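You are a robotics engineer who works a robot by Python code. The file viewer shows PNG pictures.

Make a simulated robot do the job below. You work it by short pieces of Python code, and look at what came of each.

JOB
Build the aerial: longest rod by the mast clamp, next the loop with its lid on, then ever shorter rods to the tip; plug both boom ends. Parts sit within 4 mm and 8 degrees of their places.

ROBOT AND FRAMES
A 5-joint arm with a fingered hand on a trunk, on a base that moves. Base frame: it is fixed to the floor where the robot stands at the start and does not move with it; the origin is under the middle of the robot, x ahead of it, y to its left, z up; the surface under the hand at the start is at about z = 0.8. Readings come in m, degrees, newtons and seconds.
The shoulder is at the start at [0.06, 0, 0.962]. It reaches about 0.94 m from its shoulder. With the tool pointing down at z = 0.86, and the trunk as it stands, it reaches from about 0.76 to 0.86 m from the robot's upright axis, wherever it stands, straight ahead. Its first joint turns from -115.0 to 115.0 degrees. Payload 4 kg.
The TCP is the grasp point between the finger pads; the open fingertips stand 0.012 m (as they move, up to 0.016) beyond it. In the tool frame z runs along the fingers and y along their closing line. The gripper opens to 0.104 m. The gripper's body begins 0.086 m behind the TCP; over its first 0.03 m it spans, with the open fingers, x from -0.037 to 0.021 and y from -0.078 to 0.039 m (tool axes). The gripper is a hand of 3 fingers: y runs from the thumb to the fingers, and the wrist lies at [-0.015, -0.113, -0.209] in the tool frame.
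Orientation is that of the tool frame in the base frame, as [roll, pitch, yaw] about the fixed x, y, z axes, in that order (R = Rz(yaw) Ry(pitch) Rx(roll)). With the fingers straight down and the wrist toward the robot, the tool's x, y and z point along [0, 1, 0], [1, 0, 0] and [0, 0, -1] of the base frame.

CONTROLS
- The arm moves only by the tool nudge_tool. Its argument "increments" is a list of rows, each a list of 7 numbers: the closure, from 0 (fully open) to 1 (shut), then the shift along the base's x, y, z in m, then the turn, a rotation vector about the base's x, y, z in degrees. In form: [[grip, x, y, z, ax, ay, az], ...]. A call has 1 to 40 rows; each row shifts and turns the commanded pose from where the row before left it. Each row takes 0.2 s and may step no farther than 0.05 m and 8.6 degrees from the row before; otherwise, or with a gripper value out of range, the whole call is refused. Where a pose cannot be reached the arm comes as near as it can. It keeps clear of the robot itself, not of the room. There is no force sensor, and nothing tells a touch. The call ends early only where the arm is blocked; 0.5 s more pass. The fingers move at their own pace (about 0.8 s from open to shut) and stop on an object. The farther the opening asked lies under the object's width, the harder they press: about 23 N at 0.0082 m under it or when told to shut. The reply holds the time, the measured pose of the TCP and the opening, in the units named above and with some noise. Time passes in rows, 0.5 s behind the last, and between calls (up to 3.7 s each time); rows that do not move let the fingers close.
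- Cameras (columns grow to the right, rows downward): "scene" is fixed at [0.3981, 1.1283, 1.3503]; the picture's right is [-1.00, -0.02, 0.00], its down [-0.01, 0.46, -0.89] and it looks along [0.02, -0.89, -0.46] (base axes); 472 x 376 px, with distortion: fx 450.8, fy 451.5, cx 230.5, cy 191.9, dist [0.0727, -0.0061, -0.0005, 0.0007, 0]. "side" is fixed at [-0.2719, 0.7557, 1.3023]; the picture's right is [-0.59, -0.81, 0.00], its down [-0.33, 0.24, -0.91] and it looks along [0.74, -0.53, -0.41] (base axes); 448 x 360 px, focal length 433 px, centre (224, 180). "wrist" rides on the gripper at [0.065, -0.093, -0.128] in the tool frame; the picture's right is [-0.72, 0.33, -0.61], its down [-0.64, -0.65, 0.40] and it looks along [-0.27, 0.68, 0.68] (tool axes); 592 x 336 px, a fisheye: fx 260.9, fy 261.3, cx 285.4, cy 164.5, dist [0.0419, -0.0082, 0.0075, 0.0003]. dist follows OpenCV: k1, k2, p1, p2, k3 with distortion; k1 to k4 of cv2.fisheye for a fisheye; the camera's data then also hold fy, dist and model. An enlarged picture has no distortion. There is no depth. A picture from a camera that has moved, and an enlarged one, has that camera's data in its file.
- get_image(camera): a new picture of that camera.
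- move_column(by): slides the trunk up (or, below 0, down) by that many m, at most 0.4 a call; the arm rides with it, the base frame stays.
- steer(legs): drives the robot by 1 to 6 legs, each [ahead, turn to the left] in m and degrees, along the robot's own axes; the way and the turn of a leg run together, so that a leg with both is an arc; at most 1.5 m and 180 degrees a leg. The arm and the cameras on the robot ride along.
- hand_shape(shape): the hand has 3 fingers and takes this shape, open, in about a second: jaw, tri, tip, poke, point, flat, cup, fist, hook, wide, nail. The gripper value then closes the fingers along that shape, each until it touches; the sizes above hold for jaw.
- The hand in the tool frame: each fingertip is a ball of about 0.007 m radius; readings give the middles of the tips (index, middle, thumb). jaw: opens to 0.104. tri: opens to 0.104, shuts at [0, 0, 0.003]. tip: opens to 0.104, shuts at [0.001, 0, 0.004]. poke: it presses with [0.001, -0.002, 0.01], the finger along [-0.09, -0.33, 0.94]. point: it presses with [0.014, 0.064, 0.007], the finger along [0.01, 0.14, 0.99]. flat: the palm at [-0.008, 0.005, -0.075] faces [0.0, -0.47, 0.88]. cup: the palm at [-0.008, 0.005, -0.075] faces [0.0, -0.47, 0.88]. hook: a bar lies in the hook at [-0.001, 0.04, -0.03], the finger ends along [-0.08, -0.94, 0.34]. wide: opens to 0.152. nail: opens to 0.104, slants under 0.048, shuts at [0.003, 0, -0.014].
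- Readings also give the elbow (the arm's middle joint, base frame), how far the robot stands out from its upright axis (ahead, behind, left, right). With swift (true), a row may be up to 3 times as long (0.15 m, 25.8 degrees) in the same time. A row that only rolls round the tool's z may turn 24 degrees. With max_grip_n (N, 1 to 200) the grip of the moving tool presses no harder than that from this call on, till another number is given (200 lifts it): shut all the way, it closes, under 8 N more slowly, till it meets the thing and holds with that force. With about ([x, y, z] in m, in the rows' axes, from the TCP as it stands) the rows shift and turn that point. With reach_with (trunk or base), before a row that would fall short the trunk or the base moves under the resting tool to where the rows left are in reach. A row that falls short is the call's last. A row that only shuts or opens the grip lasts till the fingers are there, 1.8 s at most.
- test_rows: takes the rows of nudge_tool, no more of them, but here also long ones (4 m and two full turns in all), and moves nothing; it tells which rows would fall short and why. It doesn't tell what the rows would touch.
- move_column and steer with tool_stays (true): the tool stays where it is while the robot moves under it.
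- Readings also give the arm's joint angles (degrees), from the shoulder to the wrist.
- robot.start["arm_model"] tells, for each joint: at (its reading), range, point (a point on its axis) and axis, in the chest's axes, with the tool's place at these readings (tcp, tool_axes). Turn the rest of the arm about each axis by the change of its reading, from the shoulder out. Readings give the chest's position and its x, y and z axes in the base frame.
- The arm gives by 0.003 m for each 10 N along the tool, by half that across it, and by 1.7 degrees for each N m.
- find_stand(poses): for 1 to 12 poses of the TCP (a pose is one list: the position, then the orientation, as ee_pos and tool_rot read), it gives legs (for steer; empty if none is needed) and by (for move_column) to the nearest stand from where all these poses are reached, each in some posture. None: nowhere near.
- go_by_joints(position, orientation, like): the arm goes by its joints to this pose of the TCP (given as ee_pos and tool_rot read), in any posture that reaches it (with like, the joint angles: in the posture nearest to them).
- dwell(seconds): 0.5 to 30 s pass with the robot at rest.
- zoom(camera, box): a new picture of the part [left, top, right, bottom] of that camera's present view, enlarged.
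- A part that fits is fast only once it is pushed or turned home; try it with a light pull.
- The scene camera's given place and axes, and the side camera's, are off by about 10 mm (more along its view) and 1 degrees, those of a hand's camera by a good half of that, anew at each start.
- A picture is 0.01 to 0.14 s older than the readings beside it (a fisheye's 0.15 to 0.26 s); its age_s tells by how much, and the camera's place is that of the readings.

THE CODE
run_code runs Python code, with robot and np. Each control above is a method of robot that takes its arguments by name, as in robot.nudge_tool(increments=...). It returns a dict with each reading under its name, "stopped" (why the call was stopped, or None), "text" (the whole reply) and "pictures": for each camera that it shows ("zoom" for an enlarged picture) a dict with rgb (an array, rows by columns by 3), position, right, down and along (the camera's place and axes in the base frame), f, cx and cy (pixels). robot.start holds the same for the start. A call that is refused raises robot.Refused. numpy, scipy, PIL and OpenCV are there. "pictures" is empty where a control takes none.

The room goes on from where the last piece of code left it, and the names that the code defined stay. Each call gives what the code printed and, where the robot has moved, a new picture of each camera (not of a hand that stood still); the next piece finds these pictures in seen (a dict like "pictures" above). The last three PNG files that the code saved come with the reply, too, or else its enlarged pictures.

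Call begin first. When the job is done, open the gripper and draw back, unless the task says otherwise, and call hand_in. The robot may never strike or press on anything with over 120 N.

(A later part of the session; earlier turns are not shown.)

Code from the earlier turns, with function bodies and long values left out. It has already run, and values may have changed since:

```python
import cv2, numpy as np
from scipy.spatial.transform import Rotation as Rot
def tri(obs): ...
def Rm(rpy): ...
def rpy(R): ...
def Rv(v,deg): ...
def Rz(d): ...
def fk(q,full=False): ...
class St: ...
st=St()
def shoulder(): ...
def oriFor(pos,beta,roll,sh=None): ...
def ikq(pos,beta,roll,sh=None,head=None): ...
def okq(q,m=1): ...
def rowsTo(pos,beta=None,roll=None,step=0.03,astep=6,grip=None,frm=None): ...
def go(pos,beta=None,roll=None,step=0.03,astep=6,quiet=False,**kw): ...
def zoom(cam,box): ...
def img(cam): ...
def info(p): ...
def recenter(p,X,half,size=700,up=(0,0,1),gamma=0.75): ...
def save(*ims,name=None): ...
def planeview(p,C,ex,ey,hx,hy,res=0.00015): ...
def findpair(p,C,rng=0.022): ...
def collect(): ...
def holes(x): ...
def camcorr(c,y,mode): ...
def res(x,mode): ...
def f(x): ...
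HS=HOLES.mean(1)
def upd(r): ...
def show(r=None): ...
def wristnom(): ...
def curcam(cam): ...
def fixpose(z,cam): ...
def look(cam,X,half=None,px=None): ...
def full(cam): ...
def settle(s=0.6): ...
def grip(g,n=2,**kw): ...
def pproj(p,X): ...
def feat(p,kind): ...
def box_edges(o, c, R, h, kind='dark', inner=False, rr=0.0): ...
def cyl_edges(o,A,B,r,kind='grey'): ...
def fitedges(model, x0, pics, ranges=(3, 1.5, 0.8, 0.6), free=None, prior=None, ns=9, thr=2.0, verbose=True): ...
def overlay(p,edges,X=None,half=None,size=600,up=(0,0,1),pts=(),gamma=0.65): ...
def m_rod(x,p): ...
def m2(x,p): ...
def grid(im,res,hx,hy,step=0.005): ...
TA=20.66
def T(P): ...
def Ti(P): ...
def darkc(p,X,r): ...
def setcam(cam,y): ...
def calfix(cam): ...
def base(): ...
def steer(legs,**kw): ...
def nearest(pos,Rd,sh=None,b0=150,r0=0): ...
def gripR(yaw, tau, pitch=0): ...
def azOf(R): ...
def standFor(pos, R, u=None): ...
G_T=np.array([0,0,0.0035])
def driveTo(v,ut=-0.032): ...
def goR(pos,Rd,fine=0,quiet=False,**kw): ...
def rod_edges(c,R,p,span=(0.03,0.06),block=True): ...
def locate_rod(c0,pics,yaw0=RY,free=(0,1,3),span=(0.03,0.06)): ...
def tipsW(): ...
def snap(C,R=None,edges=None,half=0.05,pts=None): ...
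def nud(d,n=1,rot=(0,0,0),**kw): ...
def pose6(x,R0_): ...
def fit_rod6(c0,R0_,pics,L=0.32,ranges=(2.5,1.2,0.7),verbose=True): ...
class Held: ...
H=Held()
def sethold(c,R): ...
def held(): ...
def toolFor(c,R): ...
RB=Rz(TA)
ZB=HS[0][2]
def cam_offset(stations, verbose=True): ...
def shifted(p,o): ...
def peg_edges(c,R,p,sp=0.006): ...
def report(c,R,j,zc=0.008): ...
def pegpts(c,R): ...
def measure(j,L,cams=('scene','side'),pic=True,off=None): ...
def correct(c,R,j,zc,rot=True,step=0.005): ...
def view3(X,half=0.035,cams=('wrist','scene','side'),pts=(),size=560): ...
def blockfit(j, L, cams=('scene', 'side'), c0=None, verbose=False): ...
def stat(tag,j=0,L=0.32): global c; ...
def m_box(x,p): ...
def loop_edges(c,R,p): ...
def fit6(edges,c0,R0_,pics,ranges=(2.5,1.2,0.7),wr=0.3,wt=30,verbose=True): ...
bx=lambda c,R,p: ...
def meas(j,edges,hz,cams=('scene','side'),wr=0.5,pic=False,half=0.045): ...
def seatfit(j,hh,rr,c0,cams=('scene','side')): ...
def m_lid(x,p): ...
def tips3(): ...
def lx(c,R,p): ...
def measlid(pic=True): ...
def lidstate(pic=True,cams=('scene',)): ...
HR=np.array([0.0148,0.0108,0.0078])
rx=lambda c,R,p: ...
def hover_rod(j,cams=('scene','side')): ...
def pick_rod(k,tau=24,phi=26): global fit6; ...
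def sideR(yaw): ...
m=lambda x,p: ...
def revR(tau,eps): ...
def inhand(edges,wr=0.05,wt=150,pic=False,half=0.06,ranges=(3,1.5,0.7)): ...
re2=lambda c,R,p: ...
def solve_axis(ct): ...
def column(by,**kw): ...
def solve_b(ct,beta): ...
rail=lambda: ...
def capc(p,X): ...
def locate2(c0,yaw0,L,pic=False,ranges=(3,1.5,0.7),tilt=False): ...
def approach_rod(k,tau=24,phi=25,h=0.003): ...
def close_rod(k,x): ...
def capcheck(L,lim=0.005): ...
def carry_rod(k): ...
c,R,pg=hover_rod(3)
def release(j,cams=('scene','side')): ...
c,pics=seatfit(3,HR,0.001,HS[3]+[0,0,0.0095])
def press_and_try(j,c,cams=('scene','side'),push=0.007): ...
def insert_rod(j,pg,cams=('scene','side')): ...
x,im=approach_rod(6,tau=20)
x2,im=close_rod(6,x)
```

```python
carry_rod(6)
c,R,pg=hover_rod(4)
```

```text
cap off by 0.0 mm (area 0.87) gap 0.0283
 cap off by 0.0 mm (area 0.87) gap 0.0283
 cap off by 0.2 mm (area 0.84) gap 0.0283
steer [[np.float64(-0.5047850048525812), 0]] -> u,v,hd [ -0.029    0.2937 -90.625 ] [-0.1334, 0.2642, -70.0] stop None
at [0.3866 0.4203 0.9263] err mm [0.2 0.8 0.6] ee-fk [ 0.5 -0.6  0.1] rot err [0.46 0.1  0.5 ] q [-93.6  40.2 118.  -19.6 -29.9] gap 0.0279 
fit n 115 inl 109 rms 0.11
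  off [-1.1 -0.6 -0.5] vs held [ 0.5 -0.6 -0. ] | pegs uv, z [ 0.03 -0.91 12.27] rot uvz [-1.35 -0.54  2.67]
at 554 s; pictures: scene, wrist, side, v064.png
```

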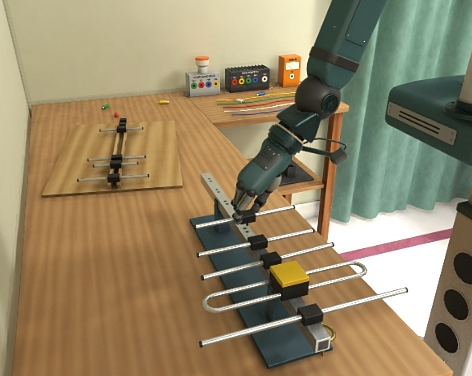

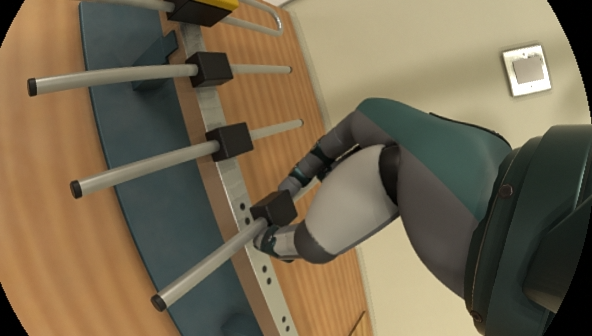

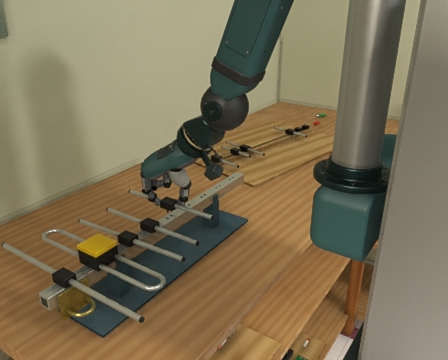

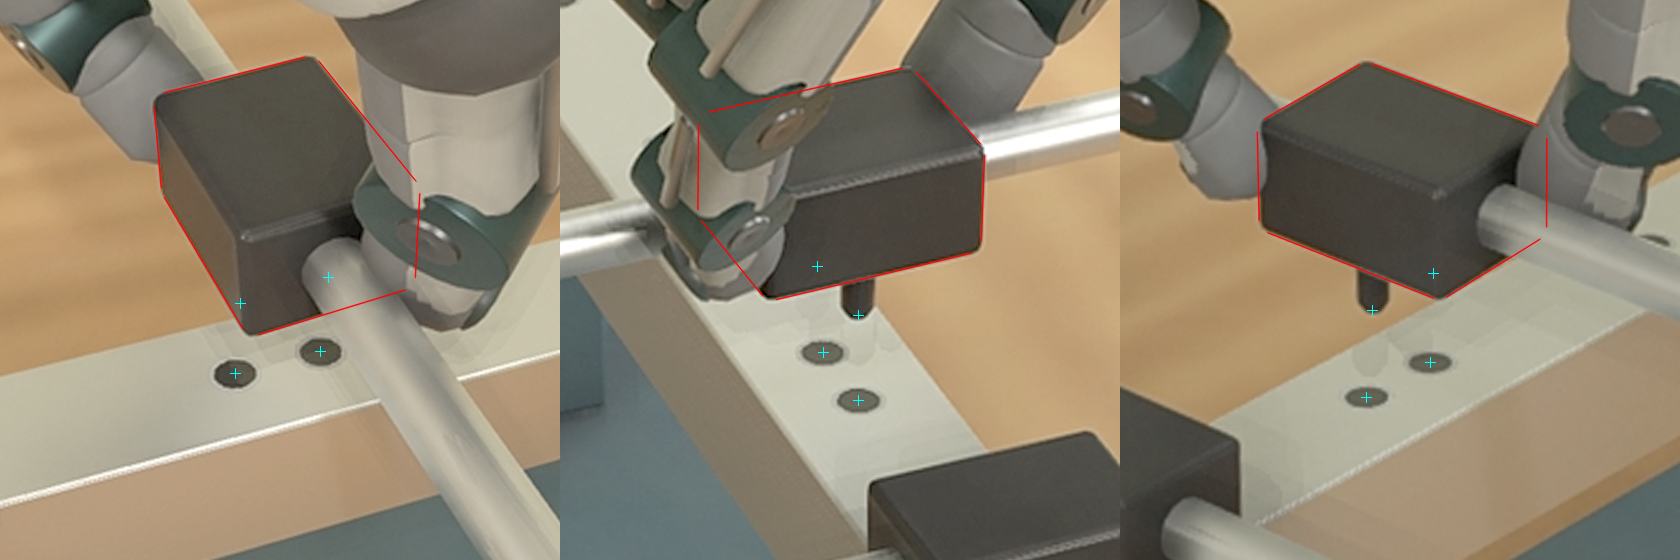

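```python
insert_rod(4,pg)
x,im=approach_rod(1,tau=20)
x2,im=close_rod(1,x);save(im)
```

```text
fit n 116 inl 107 rms 0.12
  off [-0.6 -0.9  0.1] vs held [ 0.6 -0.5 -0.2] | pegs uv, z [ 0.37 -0.03  3.49] rot uvz [-1.07 -0.65  2.51]
  z fk 0.9111 ee 0.9099 part uvz [-0.17  0.68 12.39] gap 0.0264 
  z fk 0.9046 ee 0.9047 part uvz [-0.04 -0.03  8.07] gap 0.0283 
  z fk 0.9066 ee 0.9072 part uvz [-0.05  0.16  8.12] gap 0.0277 
grip 0.5 gap 0.0536 tips [[-0.0005, 0.0329, 0.0045], [-0.0082, -0.0041, -0.0476], [0.0003, -0.0356, 0.0036]]
  z fk 0.9761 ee 0.9763 part uvz [ 0.   -0.06  8.03] gap 0.0533 
stand 0.01564539193276214
steer [[np.float64(0.27706613873032565), 0]] -> u,v,hd [ -0.0319   0.0155 -90.6123] [-0.0382, 0.0008, -69.9] stop None
grip 0.43 gap 0.0575 tips [[0.0007, 0.0353, 0.0036], [-0.0096, -0.004, -0.0468], [0.0, -0.0364, 0.0034]]
 loc [0.7243 0.0755 0.8281 9.6785] inl 41/42 cap area 0.89 res [ 0. -0.  0.]
at [0.7234 0.0763 0.8343] err mm [-0.2 -0.2 -0.1] ee-fk [-0.4 -0.5 -0.6] rot err [ 0.15  0.12 -0.11] q [-80.3  76.5  56.7   5.5 -30.9] gap 0.0577 
 loc [0.7241 0.0751 0.8275 9.6892] inl 42/44 cap area 0.90 res [0.01 0.   0.01]
 err along, lateral, z [ 0.15 -0.31 -0.04] phi 24.9
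grip 1.0 gap 0.0315 tips [[0.0005, 0.0221, 0.0037], [-0.0096, -0.004, -0.0468], [-0.0002, -0.0262, 0.0028]]
grip 1.0 gap 0.0272 tips [[0.0003, 0.0198, 0.0044], [-0.009, -0.0031, -0.058], [0.0001, -0.024, 0.0023]]
 loc [0.7239 0.0748 0.827  8.7525] inl 26/30 cap area 0.92 res [0. 0. 0.]
yaw change -0.9 shift [-0.2 -0.3 -0.5] gap 0.0269
tips in part frame [[17.4, 9.1, 2.3], [-22.2, -9.5, 4.5]]
at 581 s; pictures: scene, wrist, side, v065.png, v066.png
```

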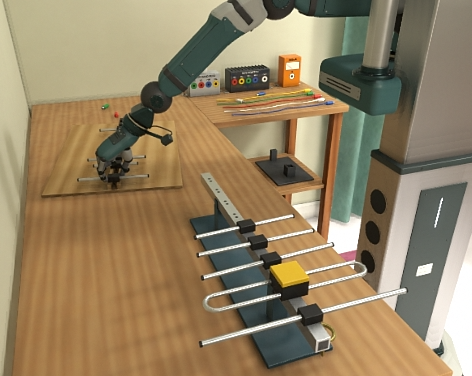

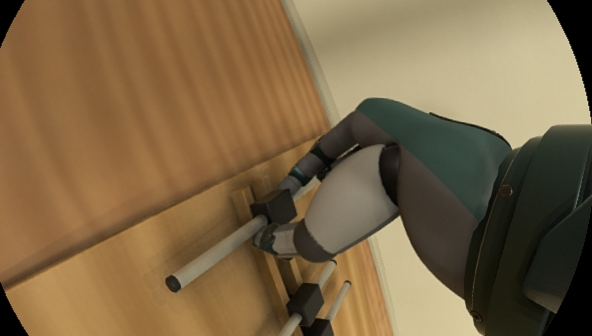

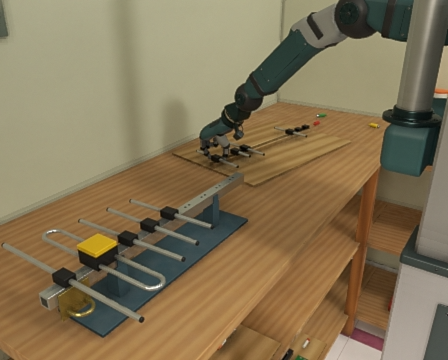

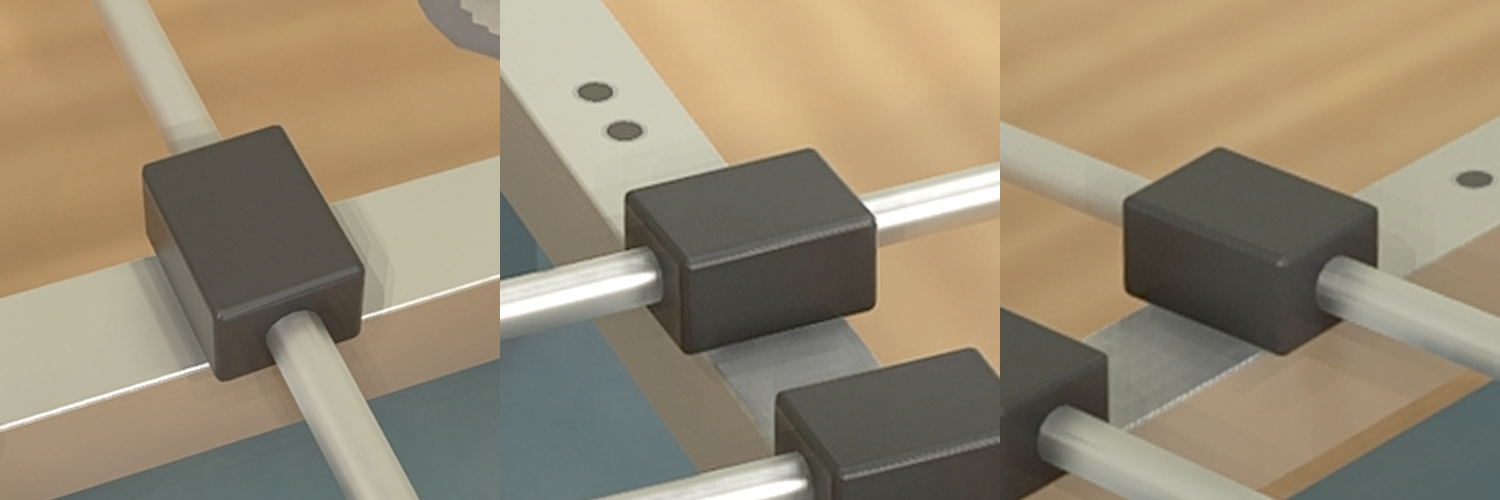

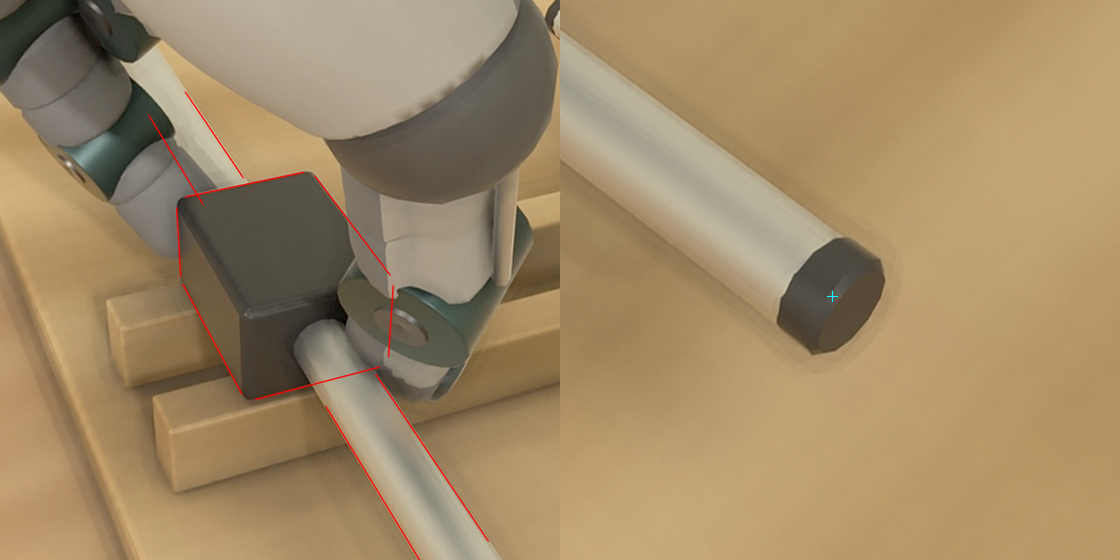

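```python
carry_rod(1)
c,R,pg=hover_rod(5)
```

```text
cap off by 0.6 mm (area 0.91) gap 0.0269
 cap off by 0.7 mm (area 0.91) gap 0.0269
 cap off by 1.2 mm (area 0.90) gap 0.0269
steer [[np.float64(-0.23558375733531953), 0]] -> u,v,hd [ -0.0303   0.2546 -90.674 ] [-0.1216, 0.2221, -69.9] stop None
at [0.4036 0.3668 0.9263] err mm [-0.9 -0.3  0.1] ee-fk [ 1.8 -1.   0.1] rot err [-0.07  0.19 -0.27] q [-92.   40.  118.2 -19.2 -30.9] gap 0.0269 
fit n 116 inl 108 rms 0.11
  off [ 0.  -0.7 -0.1] vs held [-0.7  0.1  0.6] | pegs uv, z [-1.46 -0.55 12.86] rot uvz [0.22 0.59 0.4 ]
at 596 s; pictures: scene, wrist, side, v067.png
```

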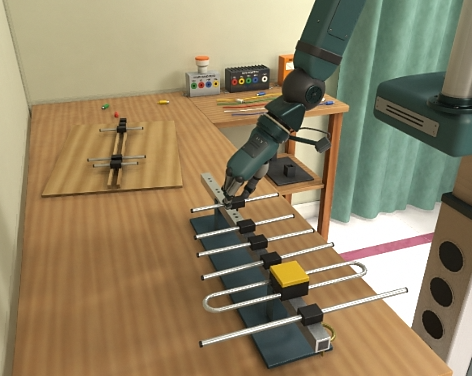

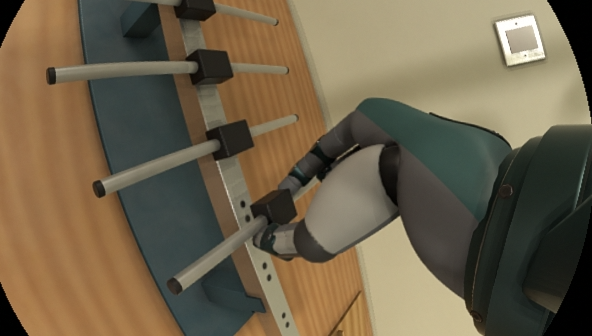

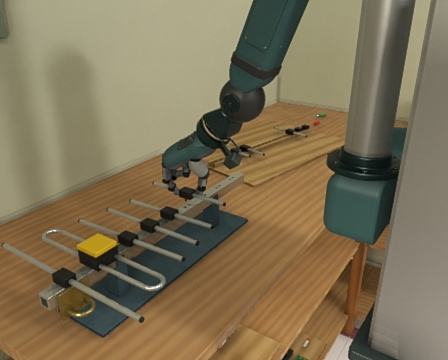

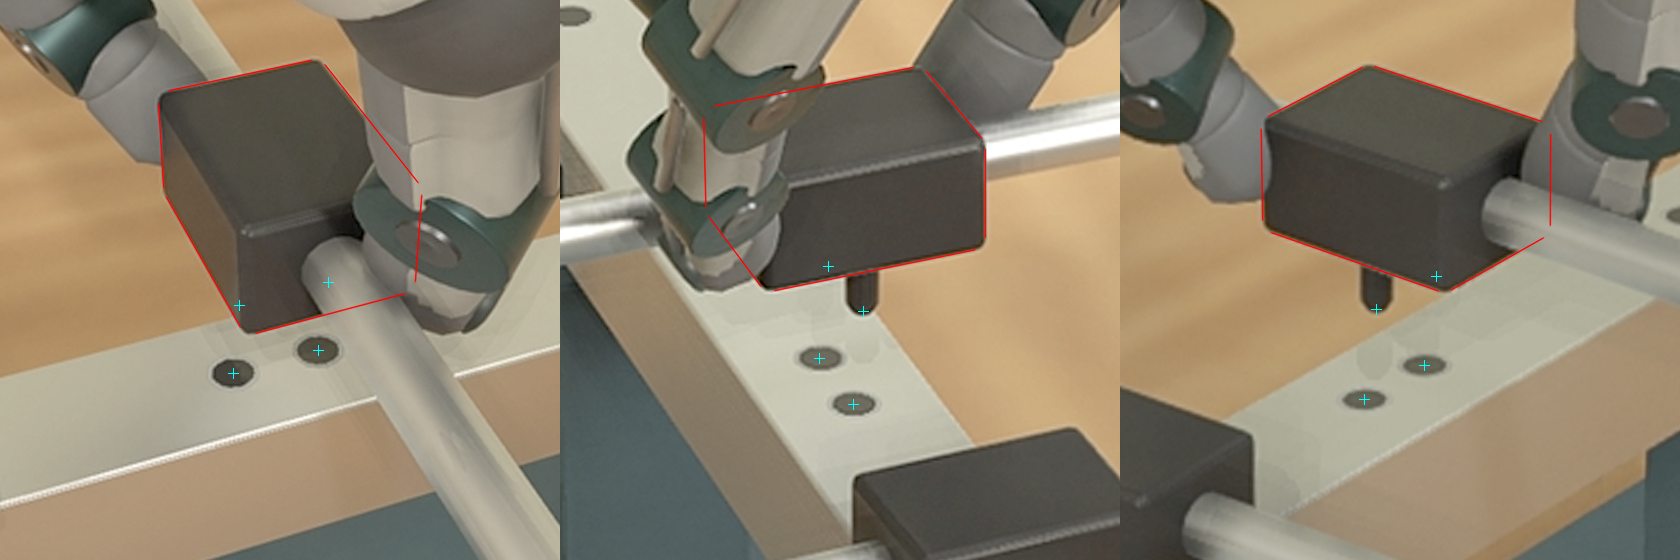

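```python
insert_rod(5,pg)
x,im=approach_rod(4,tau=20)
x2,im=close_rod(4,x);save(im)
```

```text
fit n 114 inl 108 rms 0.13
  off [-0.2 -0.6  0.1] vs held [-0.2 -0.2  0.1] | pegs uv, z [ 0.46 -0.68  3.72] rot uvz [0.37 0.52 1.25]
  z fk 0.9113 ee 0.9115 part uvz [ 0.08  0.32 13.3 ] gap 0.0269 
  z fk 0.9047 ee 0.9040 part uvz [-0.03 -0.02  8.03] gap 0.0274 
  z fk 0.9063 ee 0.9068 part uvz [0.03 0.27 8.1 ] gap 0.027 
grip 0.5 gap 0.0531 tips [[0.0001, 0.0332, 0.0042], [-0.0083, -0.0034, -0.0478], [0.0, -0.0333, 0.0032]]
  z fk 0.9753 ee 0.9744 part uvz [0.03 0.12 8.08] gap 0.0535 
stand -0.11243908130399993
steer [[np.float64(0.3657830932698553), 0]] -> u,v,hd [ -0.0352  -0.1134 -90.6666] [0.0098, -0.1192, -70.0] stop None
grip 0.43 gap 0.0593 tips [[0.0002, 0.0349, 0.0045], [-0.0083, -0.0034, -0.0478], [0.0006, -0.0375, 0.0041]]
 loc [ 0.7439 -0.0496  0.8269  9.6505] inl 44/45 cap area 0.90 res [-0.01 -0.01 -0.  ]
at [ 0.7431 -0.0492  0.8323] err mm [-0.1 -0.6 -0.8] ee-fk [ 1.  -0.8 -0.3] rot err [0.08 0.11 0.13] q [-80.5  72.6  65.7   0.4 -31. ] gap 0.0593 
 loc [ 0.7447 -0.0501  0.8273  9.6378] inl 43/46 cap area 0.91 res [-0. -0.  0.]
 err along, lateral, z [ 0.41 -0.3   1.04] phi 25.1
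 loc [ 0.7448 -0.0501  0.8276  9.6388] inl 42/43 cap area 0.92 res [-0.01 -0.01 -0.  ]
 err along, lateral, z [ 0.21 -0.24  0.25] phi 25.1
grip 1.0 gap 0.0312 tips [[-0.0001, 0.0206, 0.0039], [-0.009, -0.0044, -0.0511], [0.0001, -0.0261, 0.0025]]
grip 1.0 gap 0.0282 tips [[-0.0001, 0.0206, 0.0039], [-0.0076, -0.0025, -0.0591], [-0.0011, -0.0243, 0.0035]]
 loc [ 0.7449 -0.051   0.8265  9.6604] inl 34/36 cap area 0.94 res [-0.01  0.   -0.01]
yaw change 0.0 shift [ 0.1 -0.8 -1.1] gap 0.0286
tips in part frame [[18.3, 9.5, 2.7], [-22.0, -10.3, 3.5]]
at 624 s; pictures: scene, wrist, side, v068.png, v069.png
```

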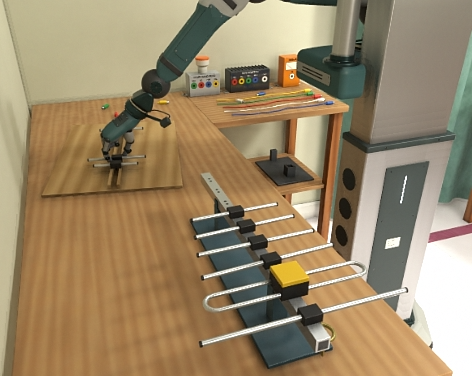

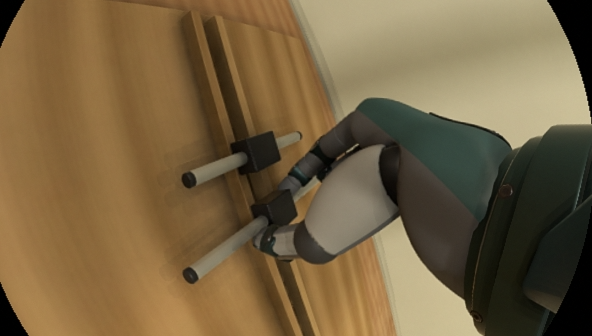

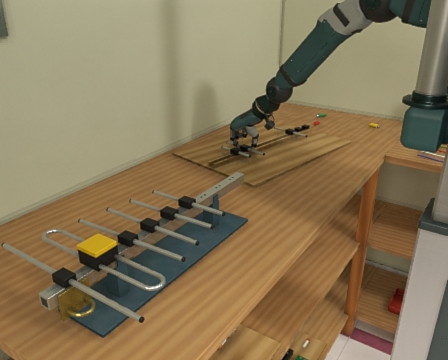

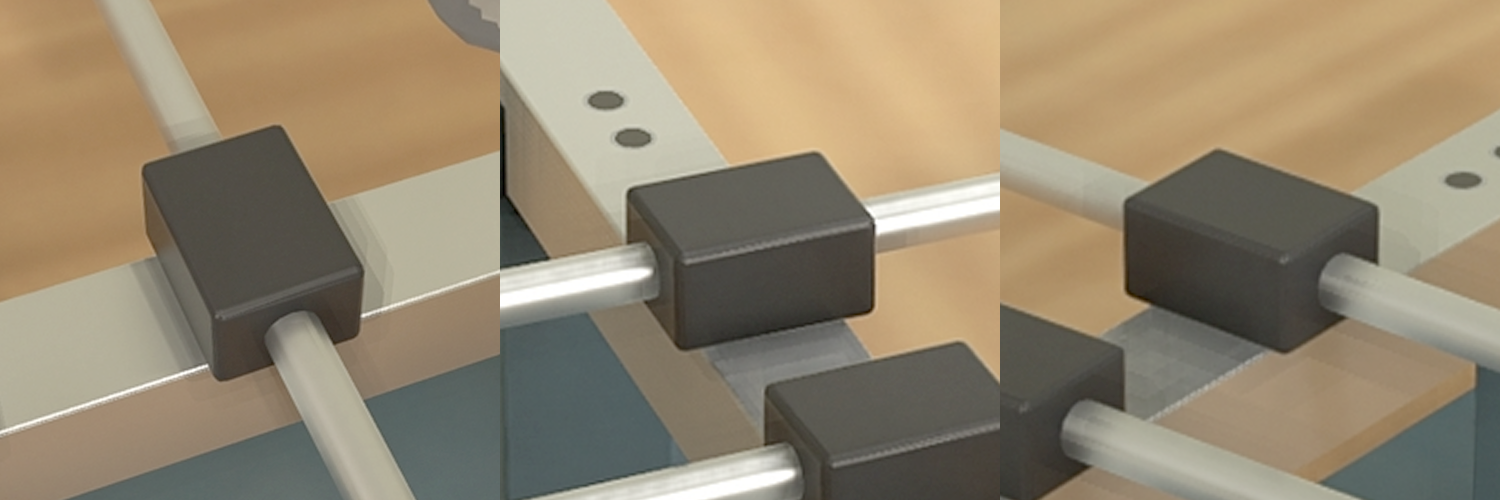

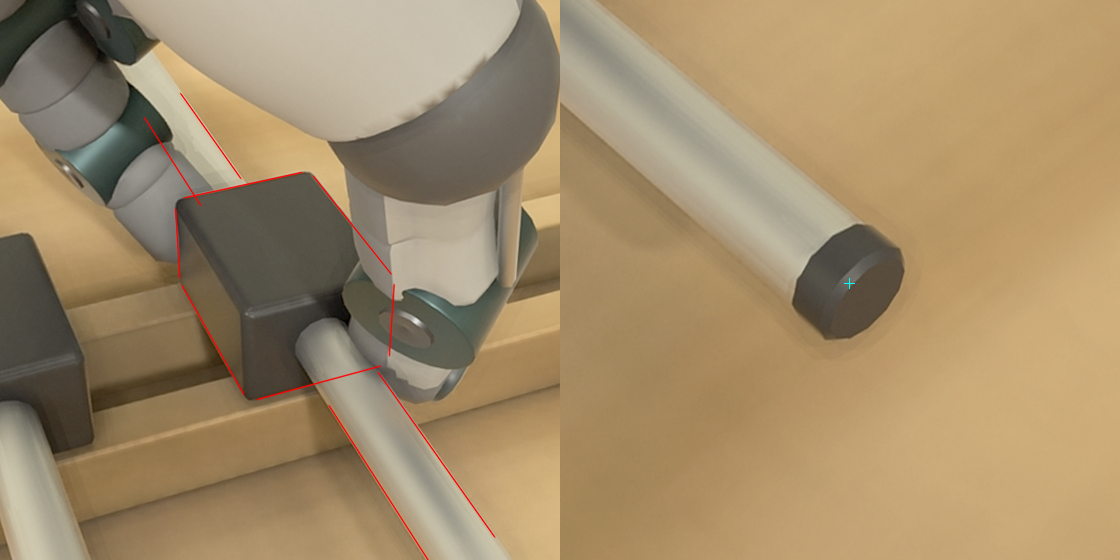

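```python
carry_rod(4)
c,R,pg=hover_rod(6)
```

```text
cap off by 0.7 mm (area 0.94) gap 0.0287
 cap off by 0.3 mm (area 0.94) gap 0.0282
 cap off by 0.1 mm (area 0.95) gap 0.0282
steer [[np.float64(-0.31867990434431925), 0]] -> u,v,hd [ -0.0309   0.2031 -90.509 ] [-0.1052, 0.1797, -69.7] stop None
at [0.4231 0.3161 0.9251] err mm [-0.7 -0.1 -0.8] ee-fk [0.7 0.6 1.9] rot err [-0.02  0.43 -0.09] q [-91.4  40.1 118.1 -19.1 -30.8] gap 0.0282 
fit n 119 inl 105 rms 0.11
  off [-0.8 -0.8 -0.1] vs held [-1.4  0.6  1.1] | pegs uv, z [-2.78  0.27 13.19] rot uvz [ 0.52  1.18 -0.33]
at 640 s; pictures: scene, wrist, side, v070.png
```

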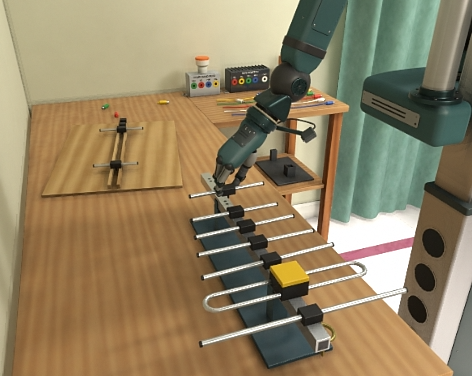

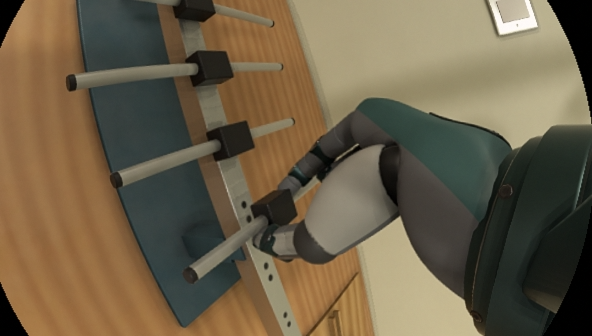

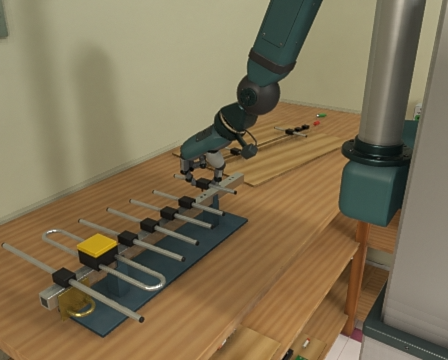

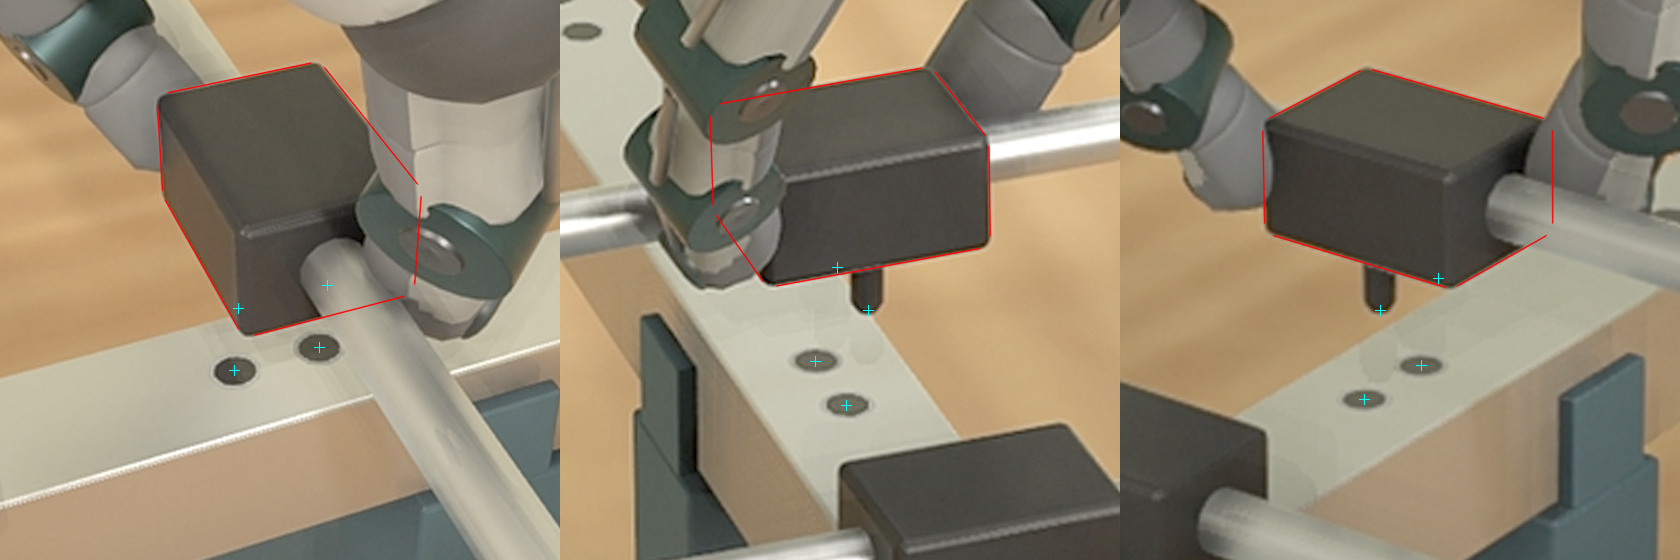

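```python
insert_rod(6,pg)
x,im=approach_rod(8,tau=29)
x2,im=close_rod(8,x);save(im)
```

```text
fit n 117 inl 108 rms 0.14
  off [-0.8 -1.1  0.1] vs held [-1.5  0.5  0.7] | pegs uv, z [-0.5   0.09  3.69] rot uvz [ 1.19  0.39 -0.15]
  z fk 0.9098 ee 0.9102 part uvz [ 0.2  -0.18 12.72] gap 0.0275 
  z fk 0.9042 ee 0.9030 part uvz [ 0.04 -0.44  7.78] gap 0.0273 
  z fk 0.9094 ee 0.9104 part uvz [ 0.2  -0.17 12.46] gap 0.0267 
Traceback (most recent call last):
  File "code82", line 2, in <module>
    insert_rod(6,pg)
    ~~~~~~~~~~^^^^^^
  File "code76", line 20, in insert_rod
    press_and_try(j,c,cams);release(j,cams)
    ~~~~~~~~~~~~~^^^^^^^^^^
  File "code76", line 7, in press_and_try
    if c[2]-ZB>0.0087: save(*[overlay(p,rx(c,RB,p),c,0.035,560) for p in pics]);raise Exception('came up')
                                                                                ^^^^^^^^^^^^^^^^^^^^^^^^^^
Exception: came up
at 650 s; pictures: scene, wrist, side, v071.png
```

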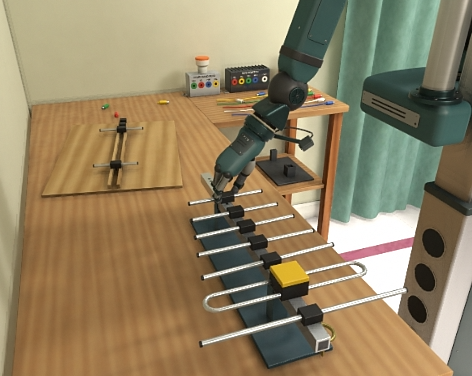

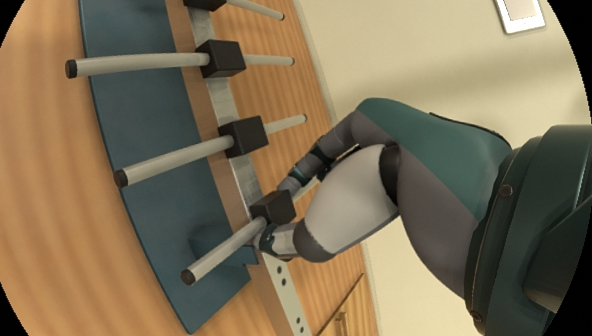

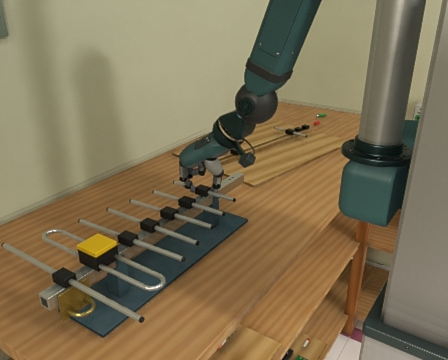

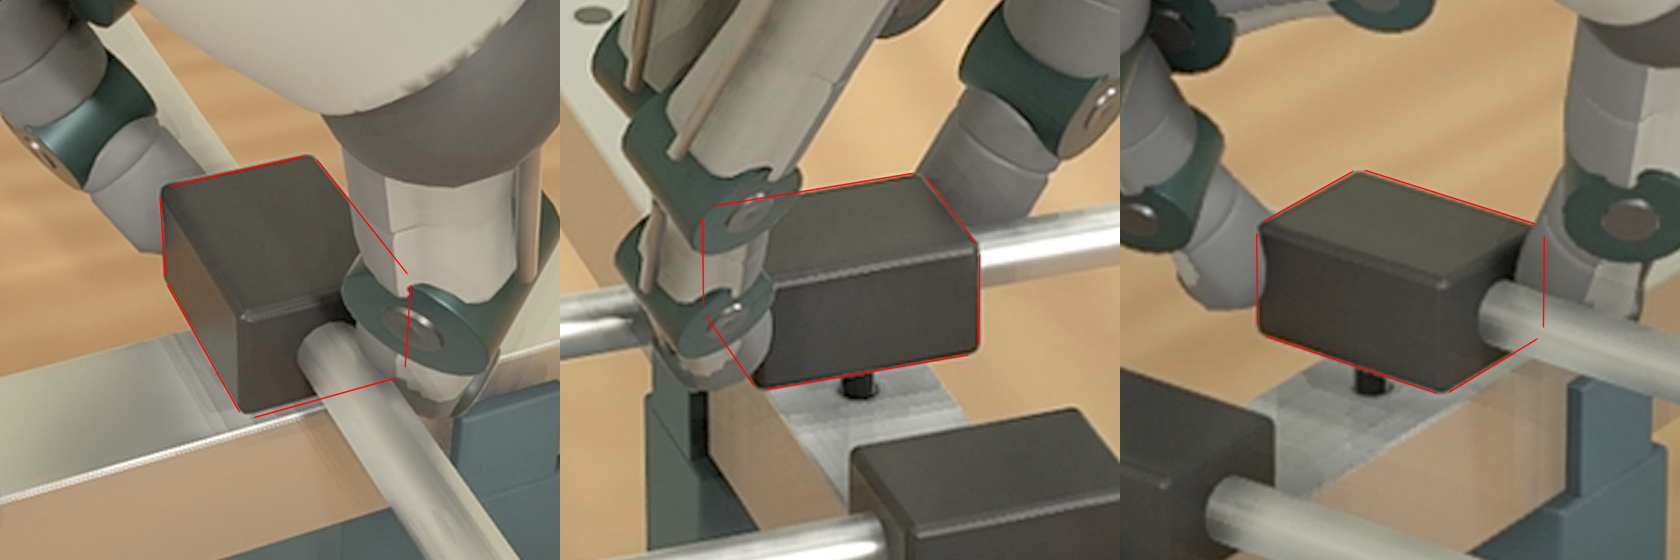

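```python
j=6
nud([0,0,-0.0045],4)
for i in range(4):
    nud([0,0,-0.0025],3);settle(0.6);c,pics=seatfit(j,HR,0.001,HS[j]+[0,0,0.0085])
    c2,R2=fit6(rx,c,RB,pics,wr=0.1,verbose=False);print('    rot',np.degrees(T(Rot.from_matrix(R2@RB.T).as_rotvec())).round(1),(st.tips[[0,2]]*1000).round(1).tolist())
save(*[overlay(p,[],c,0.035,560) for p in pics])
nud([0,0,0.0135],7);settle(0.7);c,pics=seatfit(j,HR,0.001,HS[j]+[0,0,0.0095])
```

```text
z fk 0.9047 ee 0.9038 part uvz [ 0.13 -0.29  7.64] gap 0.0265 
    rot [1.  0.4 0.3] [[-0.7, 19.3, 3.8], [-0.8, -24.8, 2.7]]
  z fk 0.9047 ee 0.9056 part uvz [ 0.11 -0.36  7.62] gap 0.0264 
    rot [1.  0.4 0.3] [[-0.7, 19.3, 3.8], [0.8, -25.4, 3.0]]
  z fk 0.9035 ee 0.9043 part uvz [ 0.13 -0.35  7.61] gap 0.0271 
    rot [1.  0.4 0.2] [[-0.7, 19.3, 3.8], [-0.4, -24.9, 2.2]]
  z fk 0.9011 ee 0.9015 part uvz [ 0.19 -0.39  7.58] gap 0.0273 
    rot [0.9 0.6 0.3] [[-0.7, 19.3, 3.8], [-1.0, -24.2, 3.0]]
  z fk 0.9091 ee 0.9085 part uvz [ 0.54 -0.48 11.01] gap 0.0271
at 659 s; pictures: scene, wrist, side, v072.png
```

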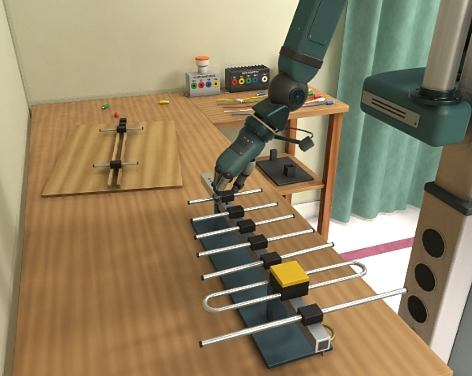

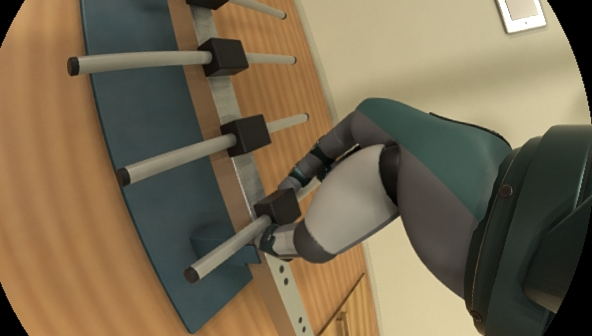

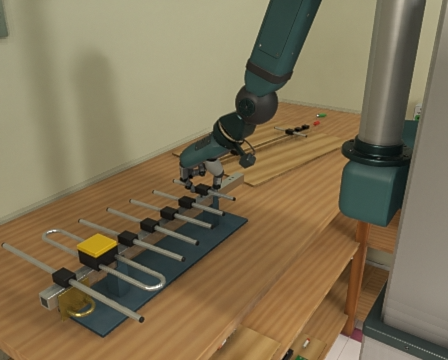

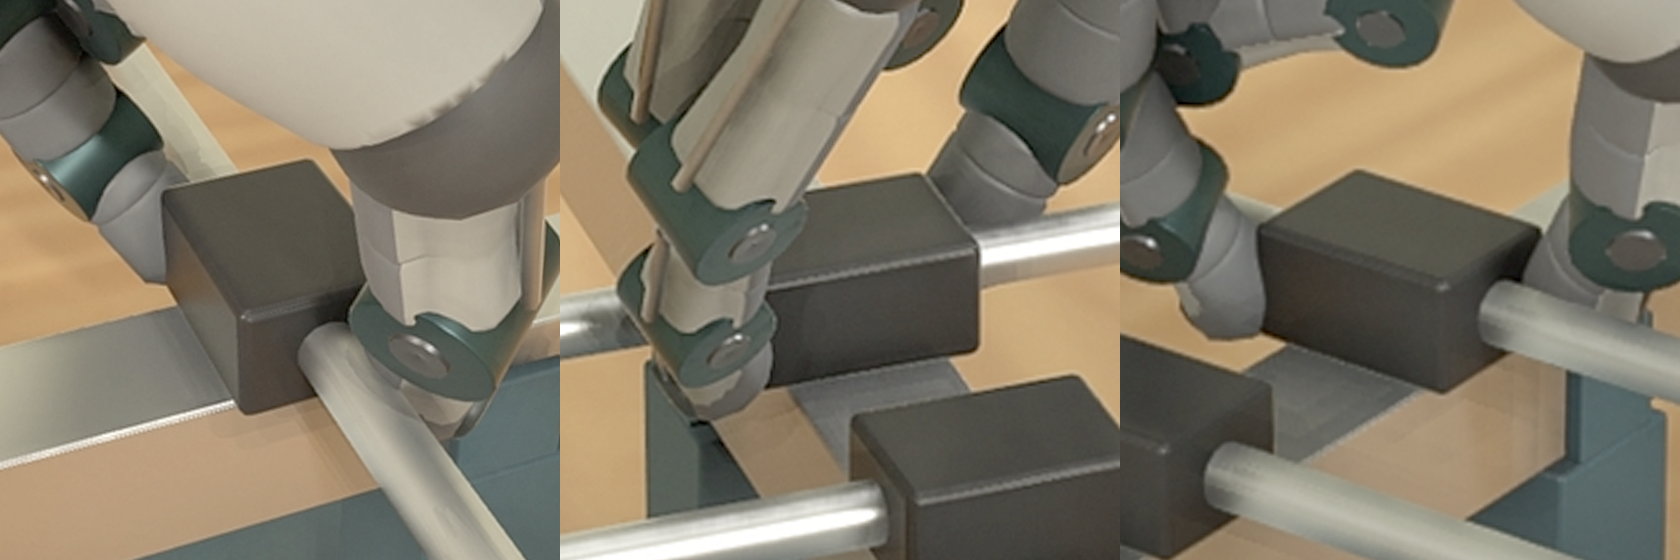

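```python
nud([0,0,-0.0035],3);settle(0.5);c,pics=seatfit(j,HR,0.001,HS[j]+[0,0,0.0085])
Rgrip=st.R.copy();off=c-(st.pos+st.R@H.c)
grip(0.45,2);nud([0,0,0.035],5);settle(0.5);c,pics=seatfit(j,HR,0.001,HS[j]+[0,0,0.0085])
def press_top(j,depth=0.009):
    o=cam_offset([k for k in(j+1,j+2) if k<9],False)[0];o=o if np.any(o) else Ti([-0.001,0,0])
    top=HS[j]+[0,0,0.016]-o
    grip(0.97,2,max_grip_n=25)
    Rp=oriFor(top,143.5,0)[0];P0=top+[0,0,0.0095]-Rp@G_T
    goR(P0+[0,0,0.015],Rp,quiet=True,astep=5);goR(P0+[0,0,0.002],Rp,step=0.005);settle(0.5)
    nud([0,0,-0.002-depth],8);settle(0.8)
    c,pics=seatfit(j,HR,0.001,HS[j]+[0,0,0.008]);ims=[overlay(p,[],c,0.035,560) for p in pics]
    nud([0,0,depth+0.02],5);return ims
save(*press_top(6))
settle(0.5);c,pics=seatfit(j,HR,0.001,HS[j]+[0,0,0.008])
```

```text
z fk 0.9056 ee 0.9056 part uvz [ 0.24 -0.   11.43] gap 0.027 
grip 0.45 gap 0.058 tips [[-0.0002, 0.0366, 0.0038], [-0.0079, -0.0042, -0.0481], [0.0001, -0.0366, 0.002]]
  z fk 0.9395 ee 0.9397 part uvz [-0.01 -0.    7.73] gap 0.0581 
grip 0.97 gap 0.004 tips [[0.0009, 0.0085, 0.004], [-0.0079, -0.0042, -0.0481], [-0.0005, -0.0094, 0.0029]]
at [0.4261 0.3153 0.9242] err mm [0.3 0.2 1.6] ee-fk [ 0.7 -1.1 -0. ] rot err [-0.02 -0.3   0.19] q [-89.1  40.6 115.1 -12.5  -0.2] gap 0.0042 
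  z fk 0.9204 ee 0.9213 part uvz [-0.03 -0.15  7.92] gap 0.0031 
  z fk 0.9405 ee 0.9411 part uvz [-0.02 -0.07  8.07] gap 0.0039
at 674 s; pictures: scene, wrist, side, v073.png
```

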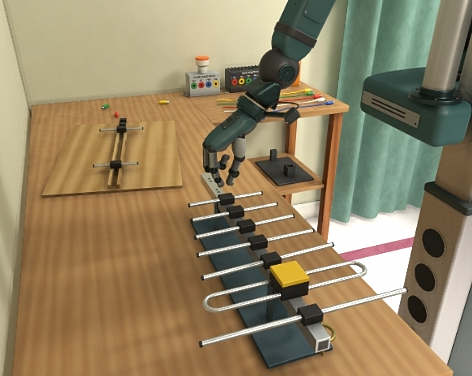

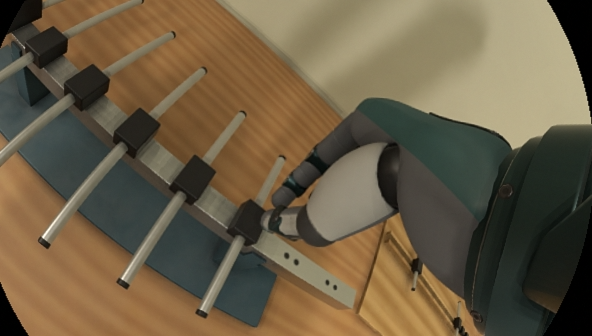

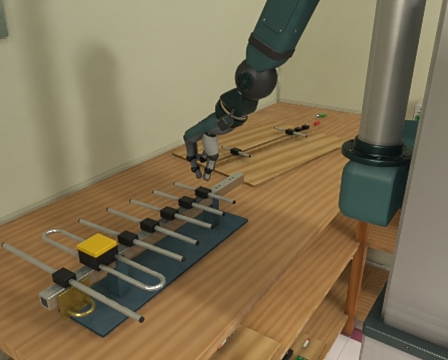

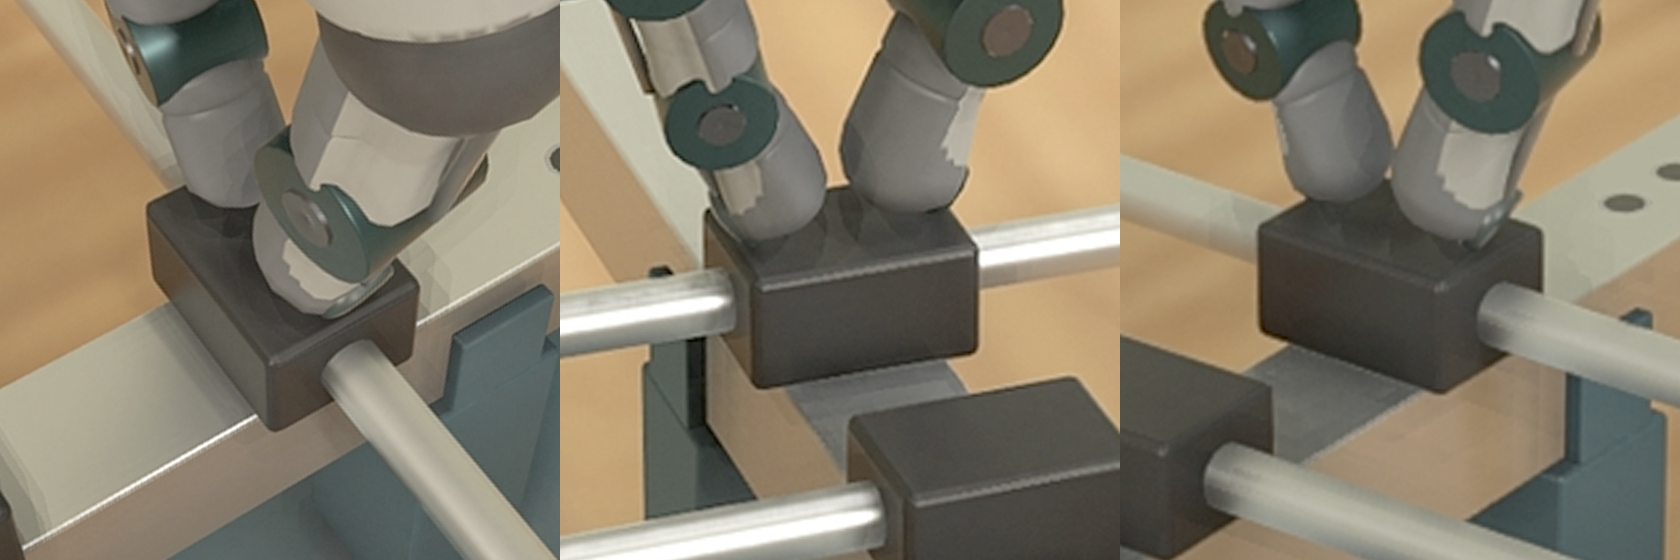

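```python
def pull_test(j,tau=20):
    grip(0.43,2);Rg=gripR(TA+25,tau);o=cam_offset([k for k in(j+1,j+2) if k<9],False)[0];o=o if np.any(o) else Ti([-0.001,0,0])
    Pg=HS[j]+[0,0,0.011]-o-Rg@G_T
    goR(Pg+[0,0,0.025],Rg,quiet=True,astep=5);goR(Pg,Rg,step=0.006);settle(0.5)
    grip(1.0,1,max_grip_n=6);settle(0.6);grip(1.0,2,max_grip_n=12)
    c,pics=seatfit(j,HR,0.001,HS[j]+[0,0,0.0085]);nud([0,0,0.004],3);settle(0.7);c,pics=seatfit(j,HR,0.001,HS[j]+[0,0,0.0095])
    assert c[2]-ZB<0.0087,'came up'
    nud([0,0,-0.001],1);release(j)
pull_test(6)
x,im=approach_rod(8,tau=29)
x2,im=close_rod(8,x);save(im)
```

```text
grip 0.43 gap 0.0572 tips [[-0.0006, 0.0378, 0.004], [-0.0089, -0.0033, -0.0472], [0.0002, -0.0381, 0.0027]]
at [0.4237 0.3163 0.9048] err mm [-0.6  0.8 -0.8] ee-fk [0.6 0.1 0.7] rot err [ 0.35  0.13 -0.11] q [-91.4  43.5 117.2 -22.1 -30.6] gap 0.0577 
grip 1.0 gap 0.0301 tips [[0.0, 0.0211, 0.0043], [-0.0084, -0.0041, -0.0522], [-0.0005, -0.024, 0.0034]]
grip 1.0 gap 0.0302 tips [[0.0, 0.0211, 0.0043], [-0.008, -0.0033, -0.0582], [0.0006, -0.0228, 0.0031]]
  z fk 0.9047 ee 0.9053 part uvz [ 0.04 -0.    8.01] gap 0.0302 
  z fk 0.9098 ee 0.9101 part uvz [ 0.09 -0.01 12.27] gap 0.0303 
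Traceback (most recent call last):
  File "code85", line 10, in <module>
    pull_test(6)
    ~~~~~~~~~^^^
  File "code85", line 8, in pull_test
    assert c[2]-ZB<0.0087,'came up'
           ^^^^^^^^^^^^^^
AssertionError: came up
at 684 s; pictures: scene, wrist, side, 1201_zoom.png, 1202_zoom.png, 1203_zoom.png
```

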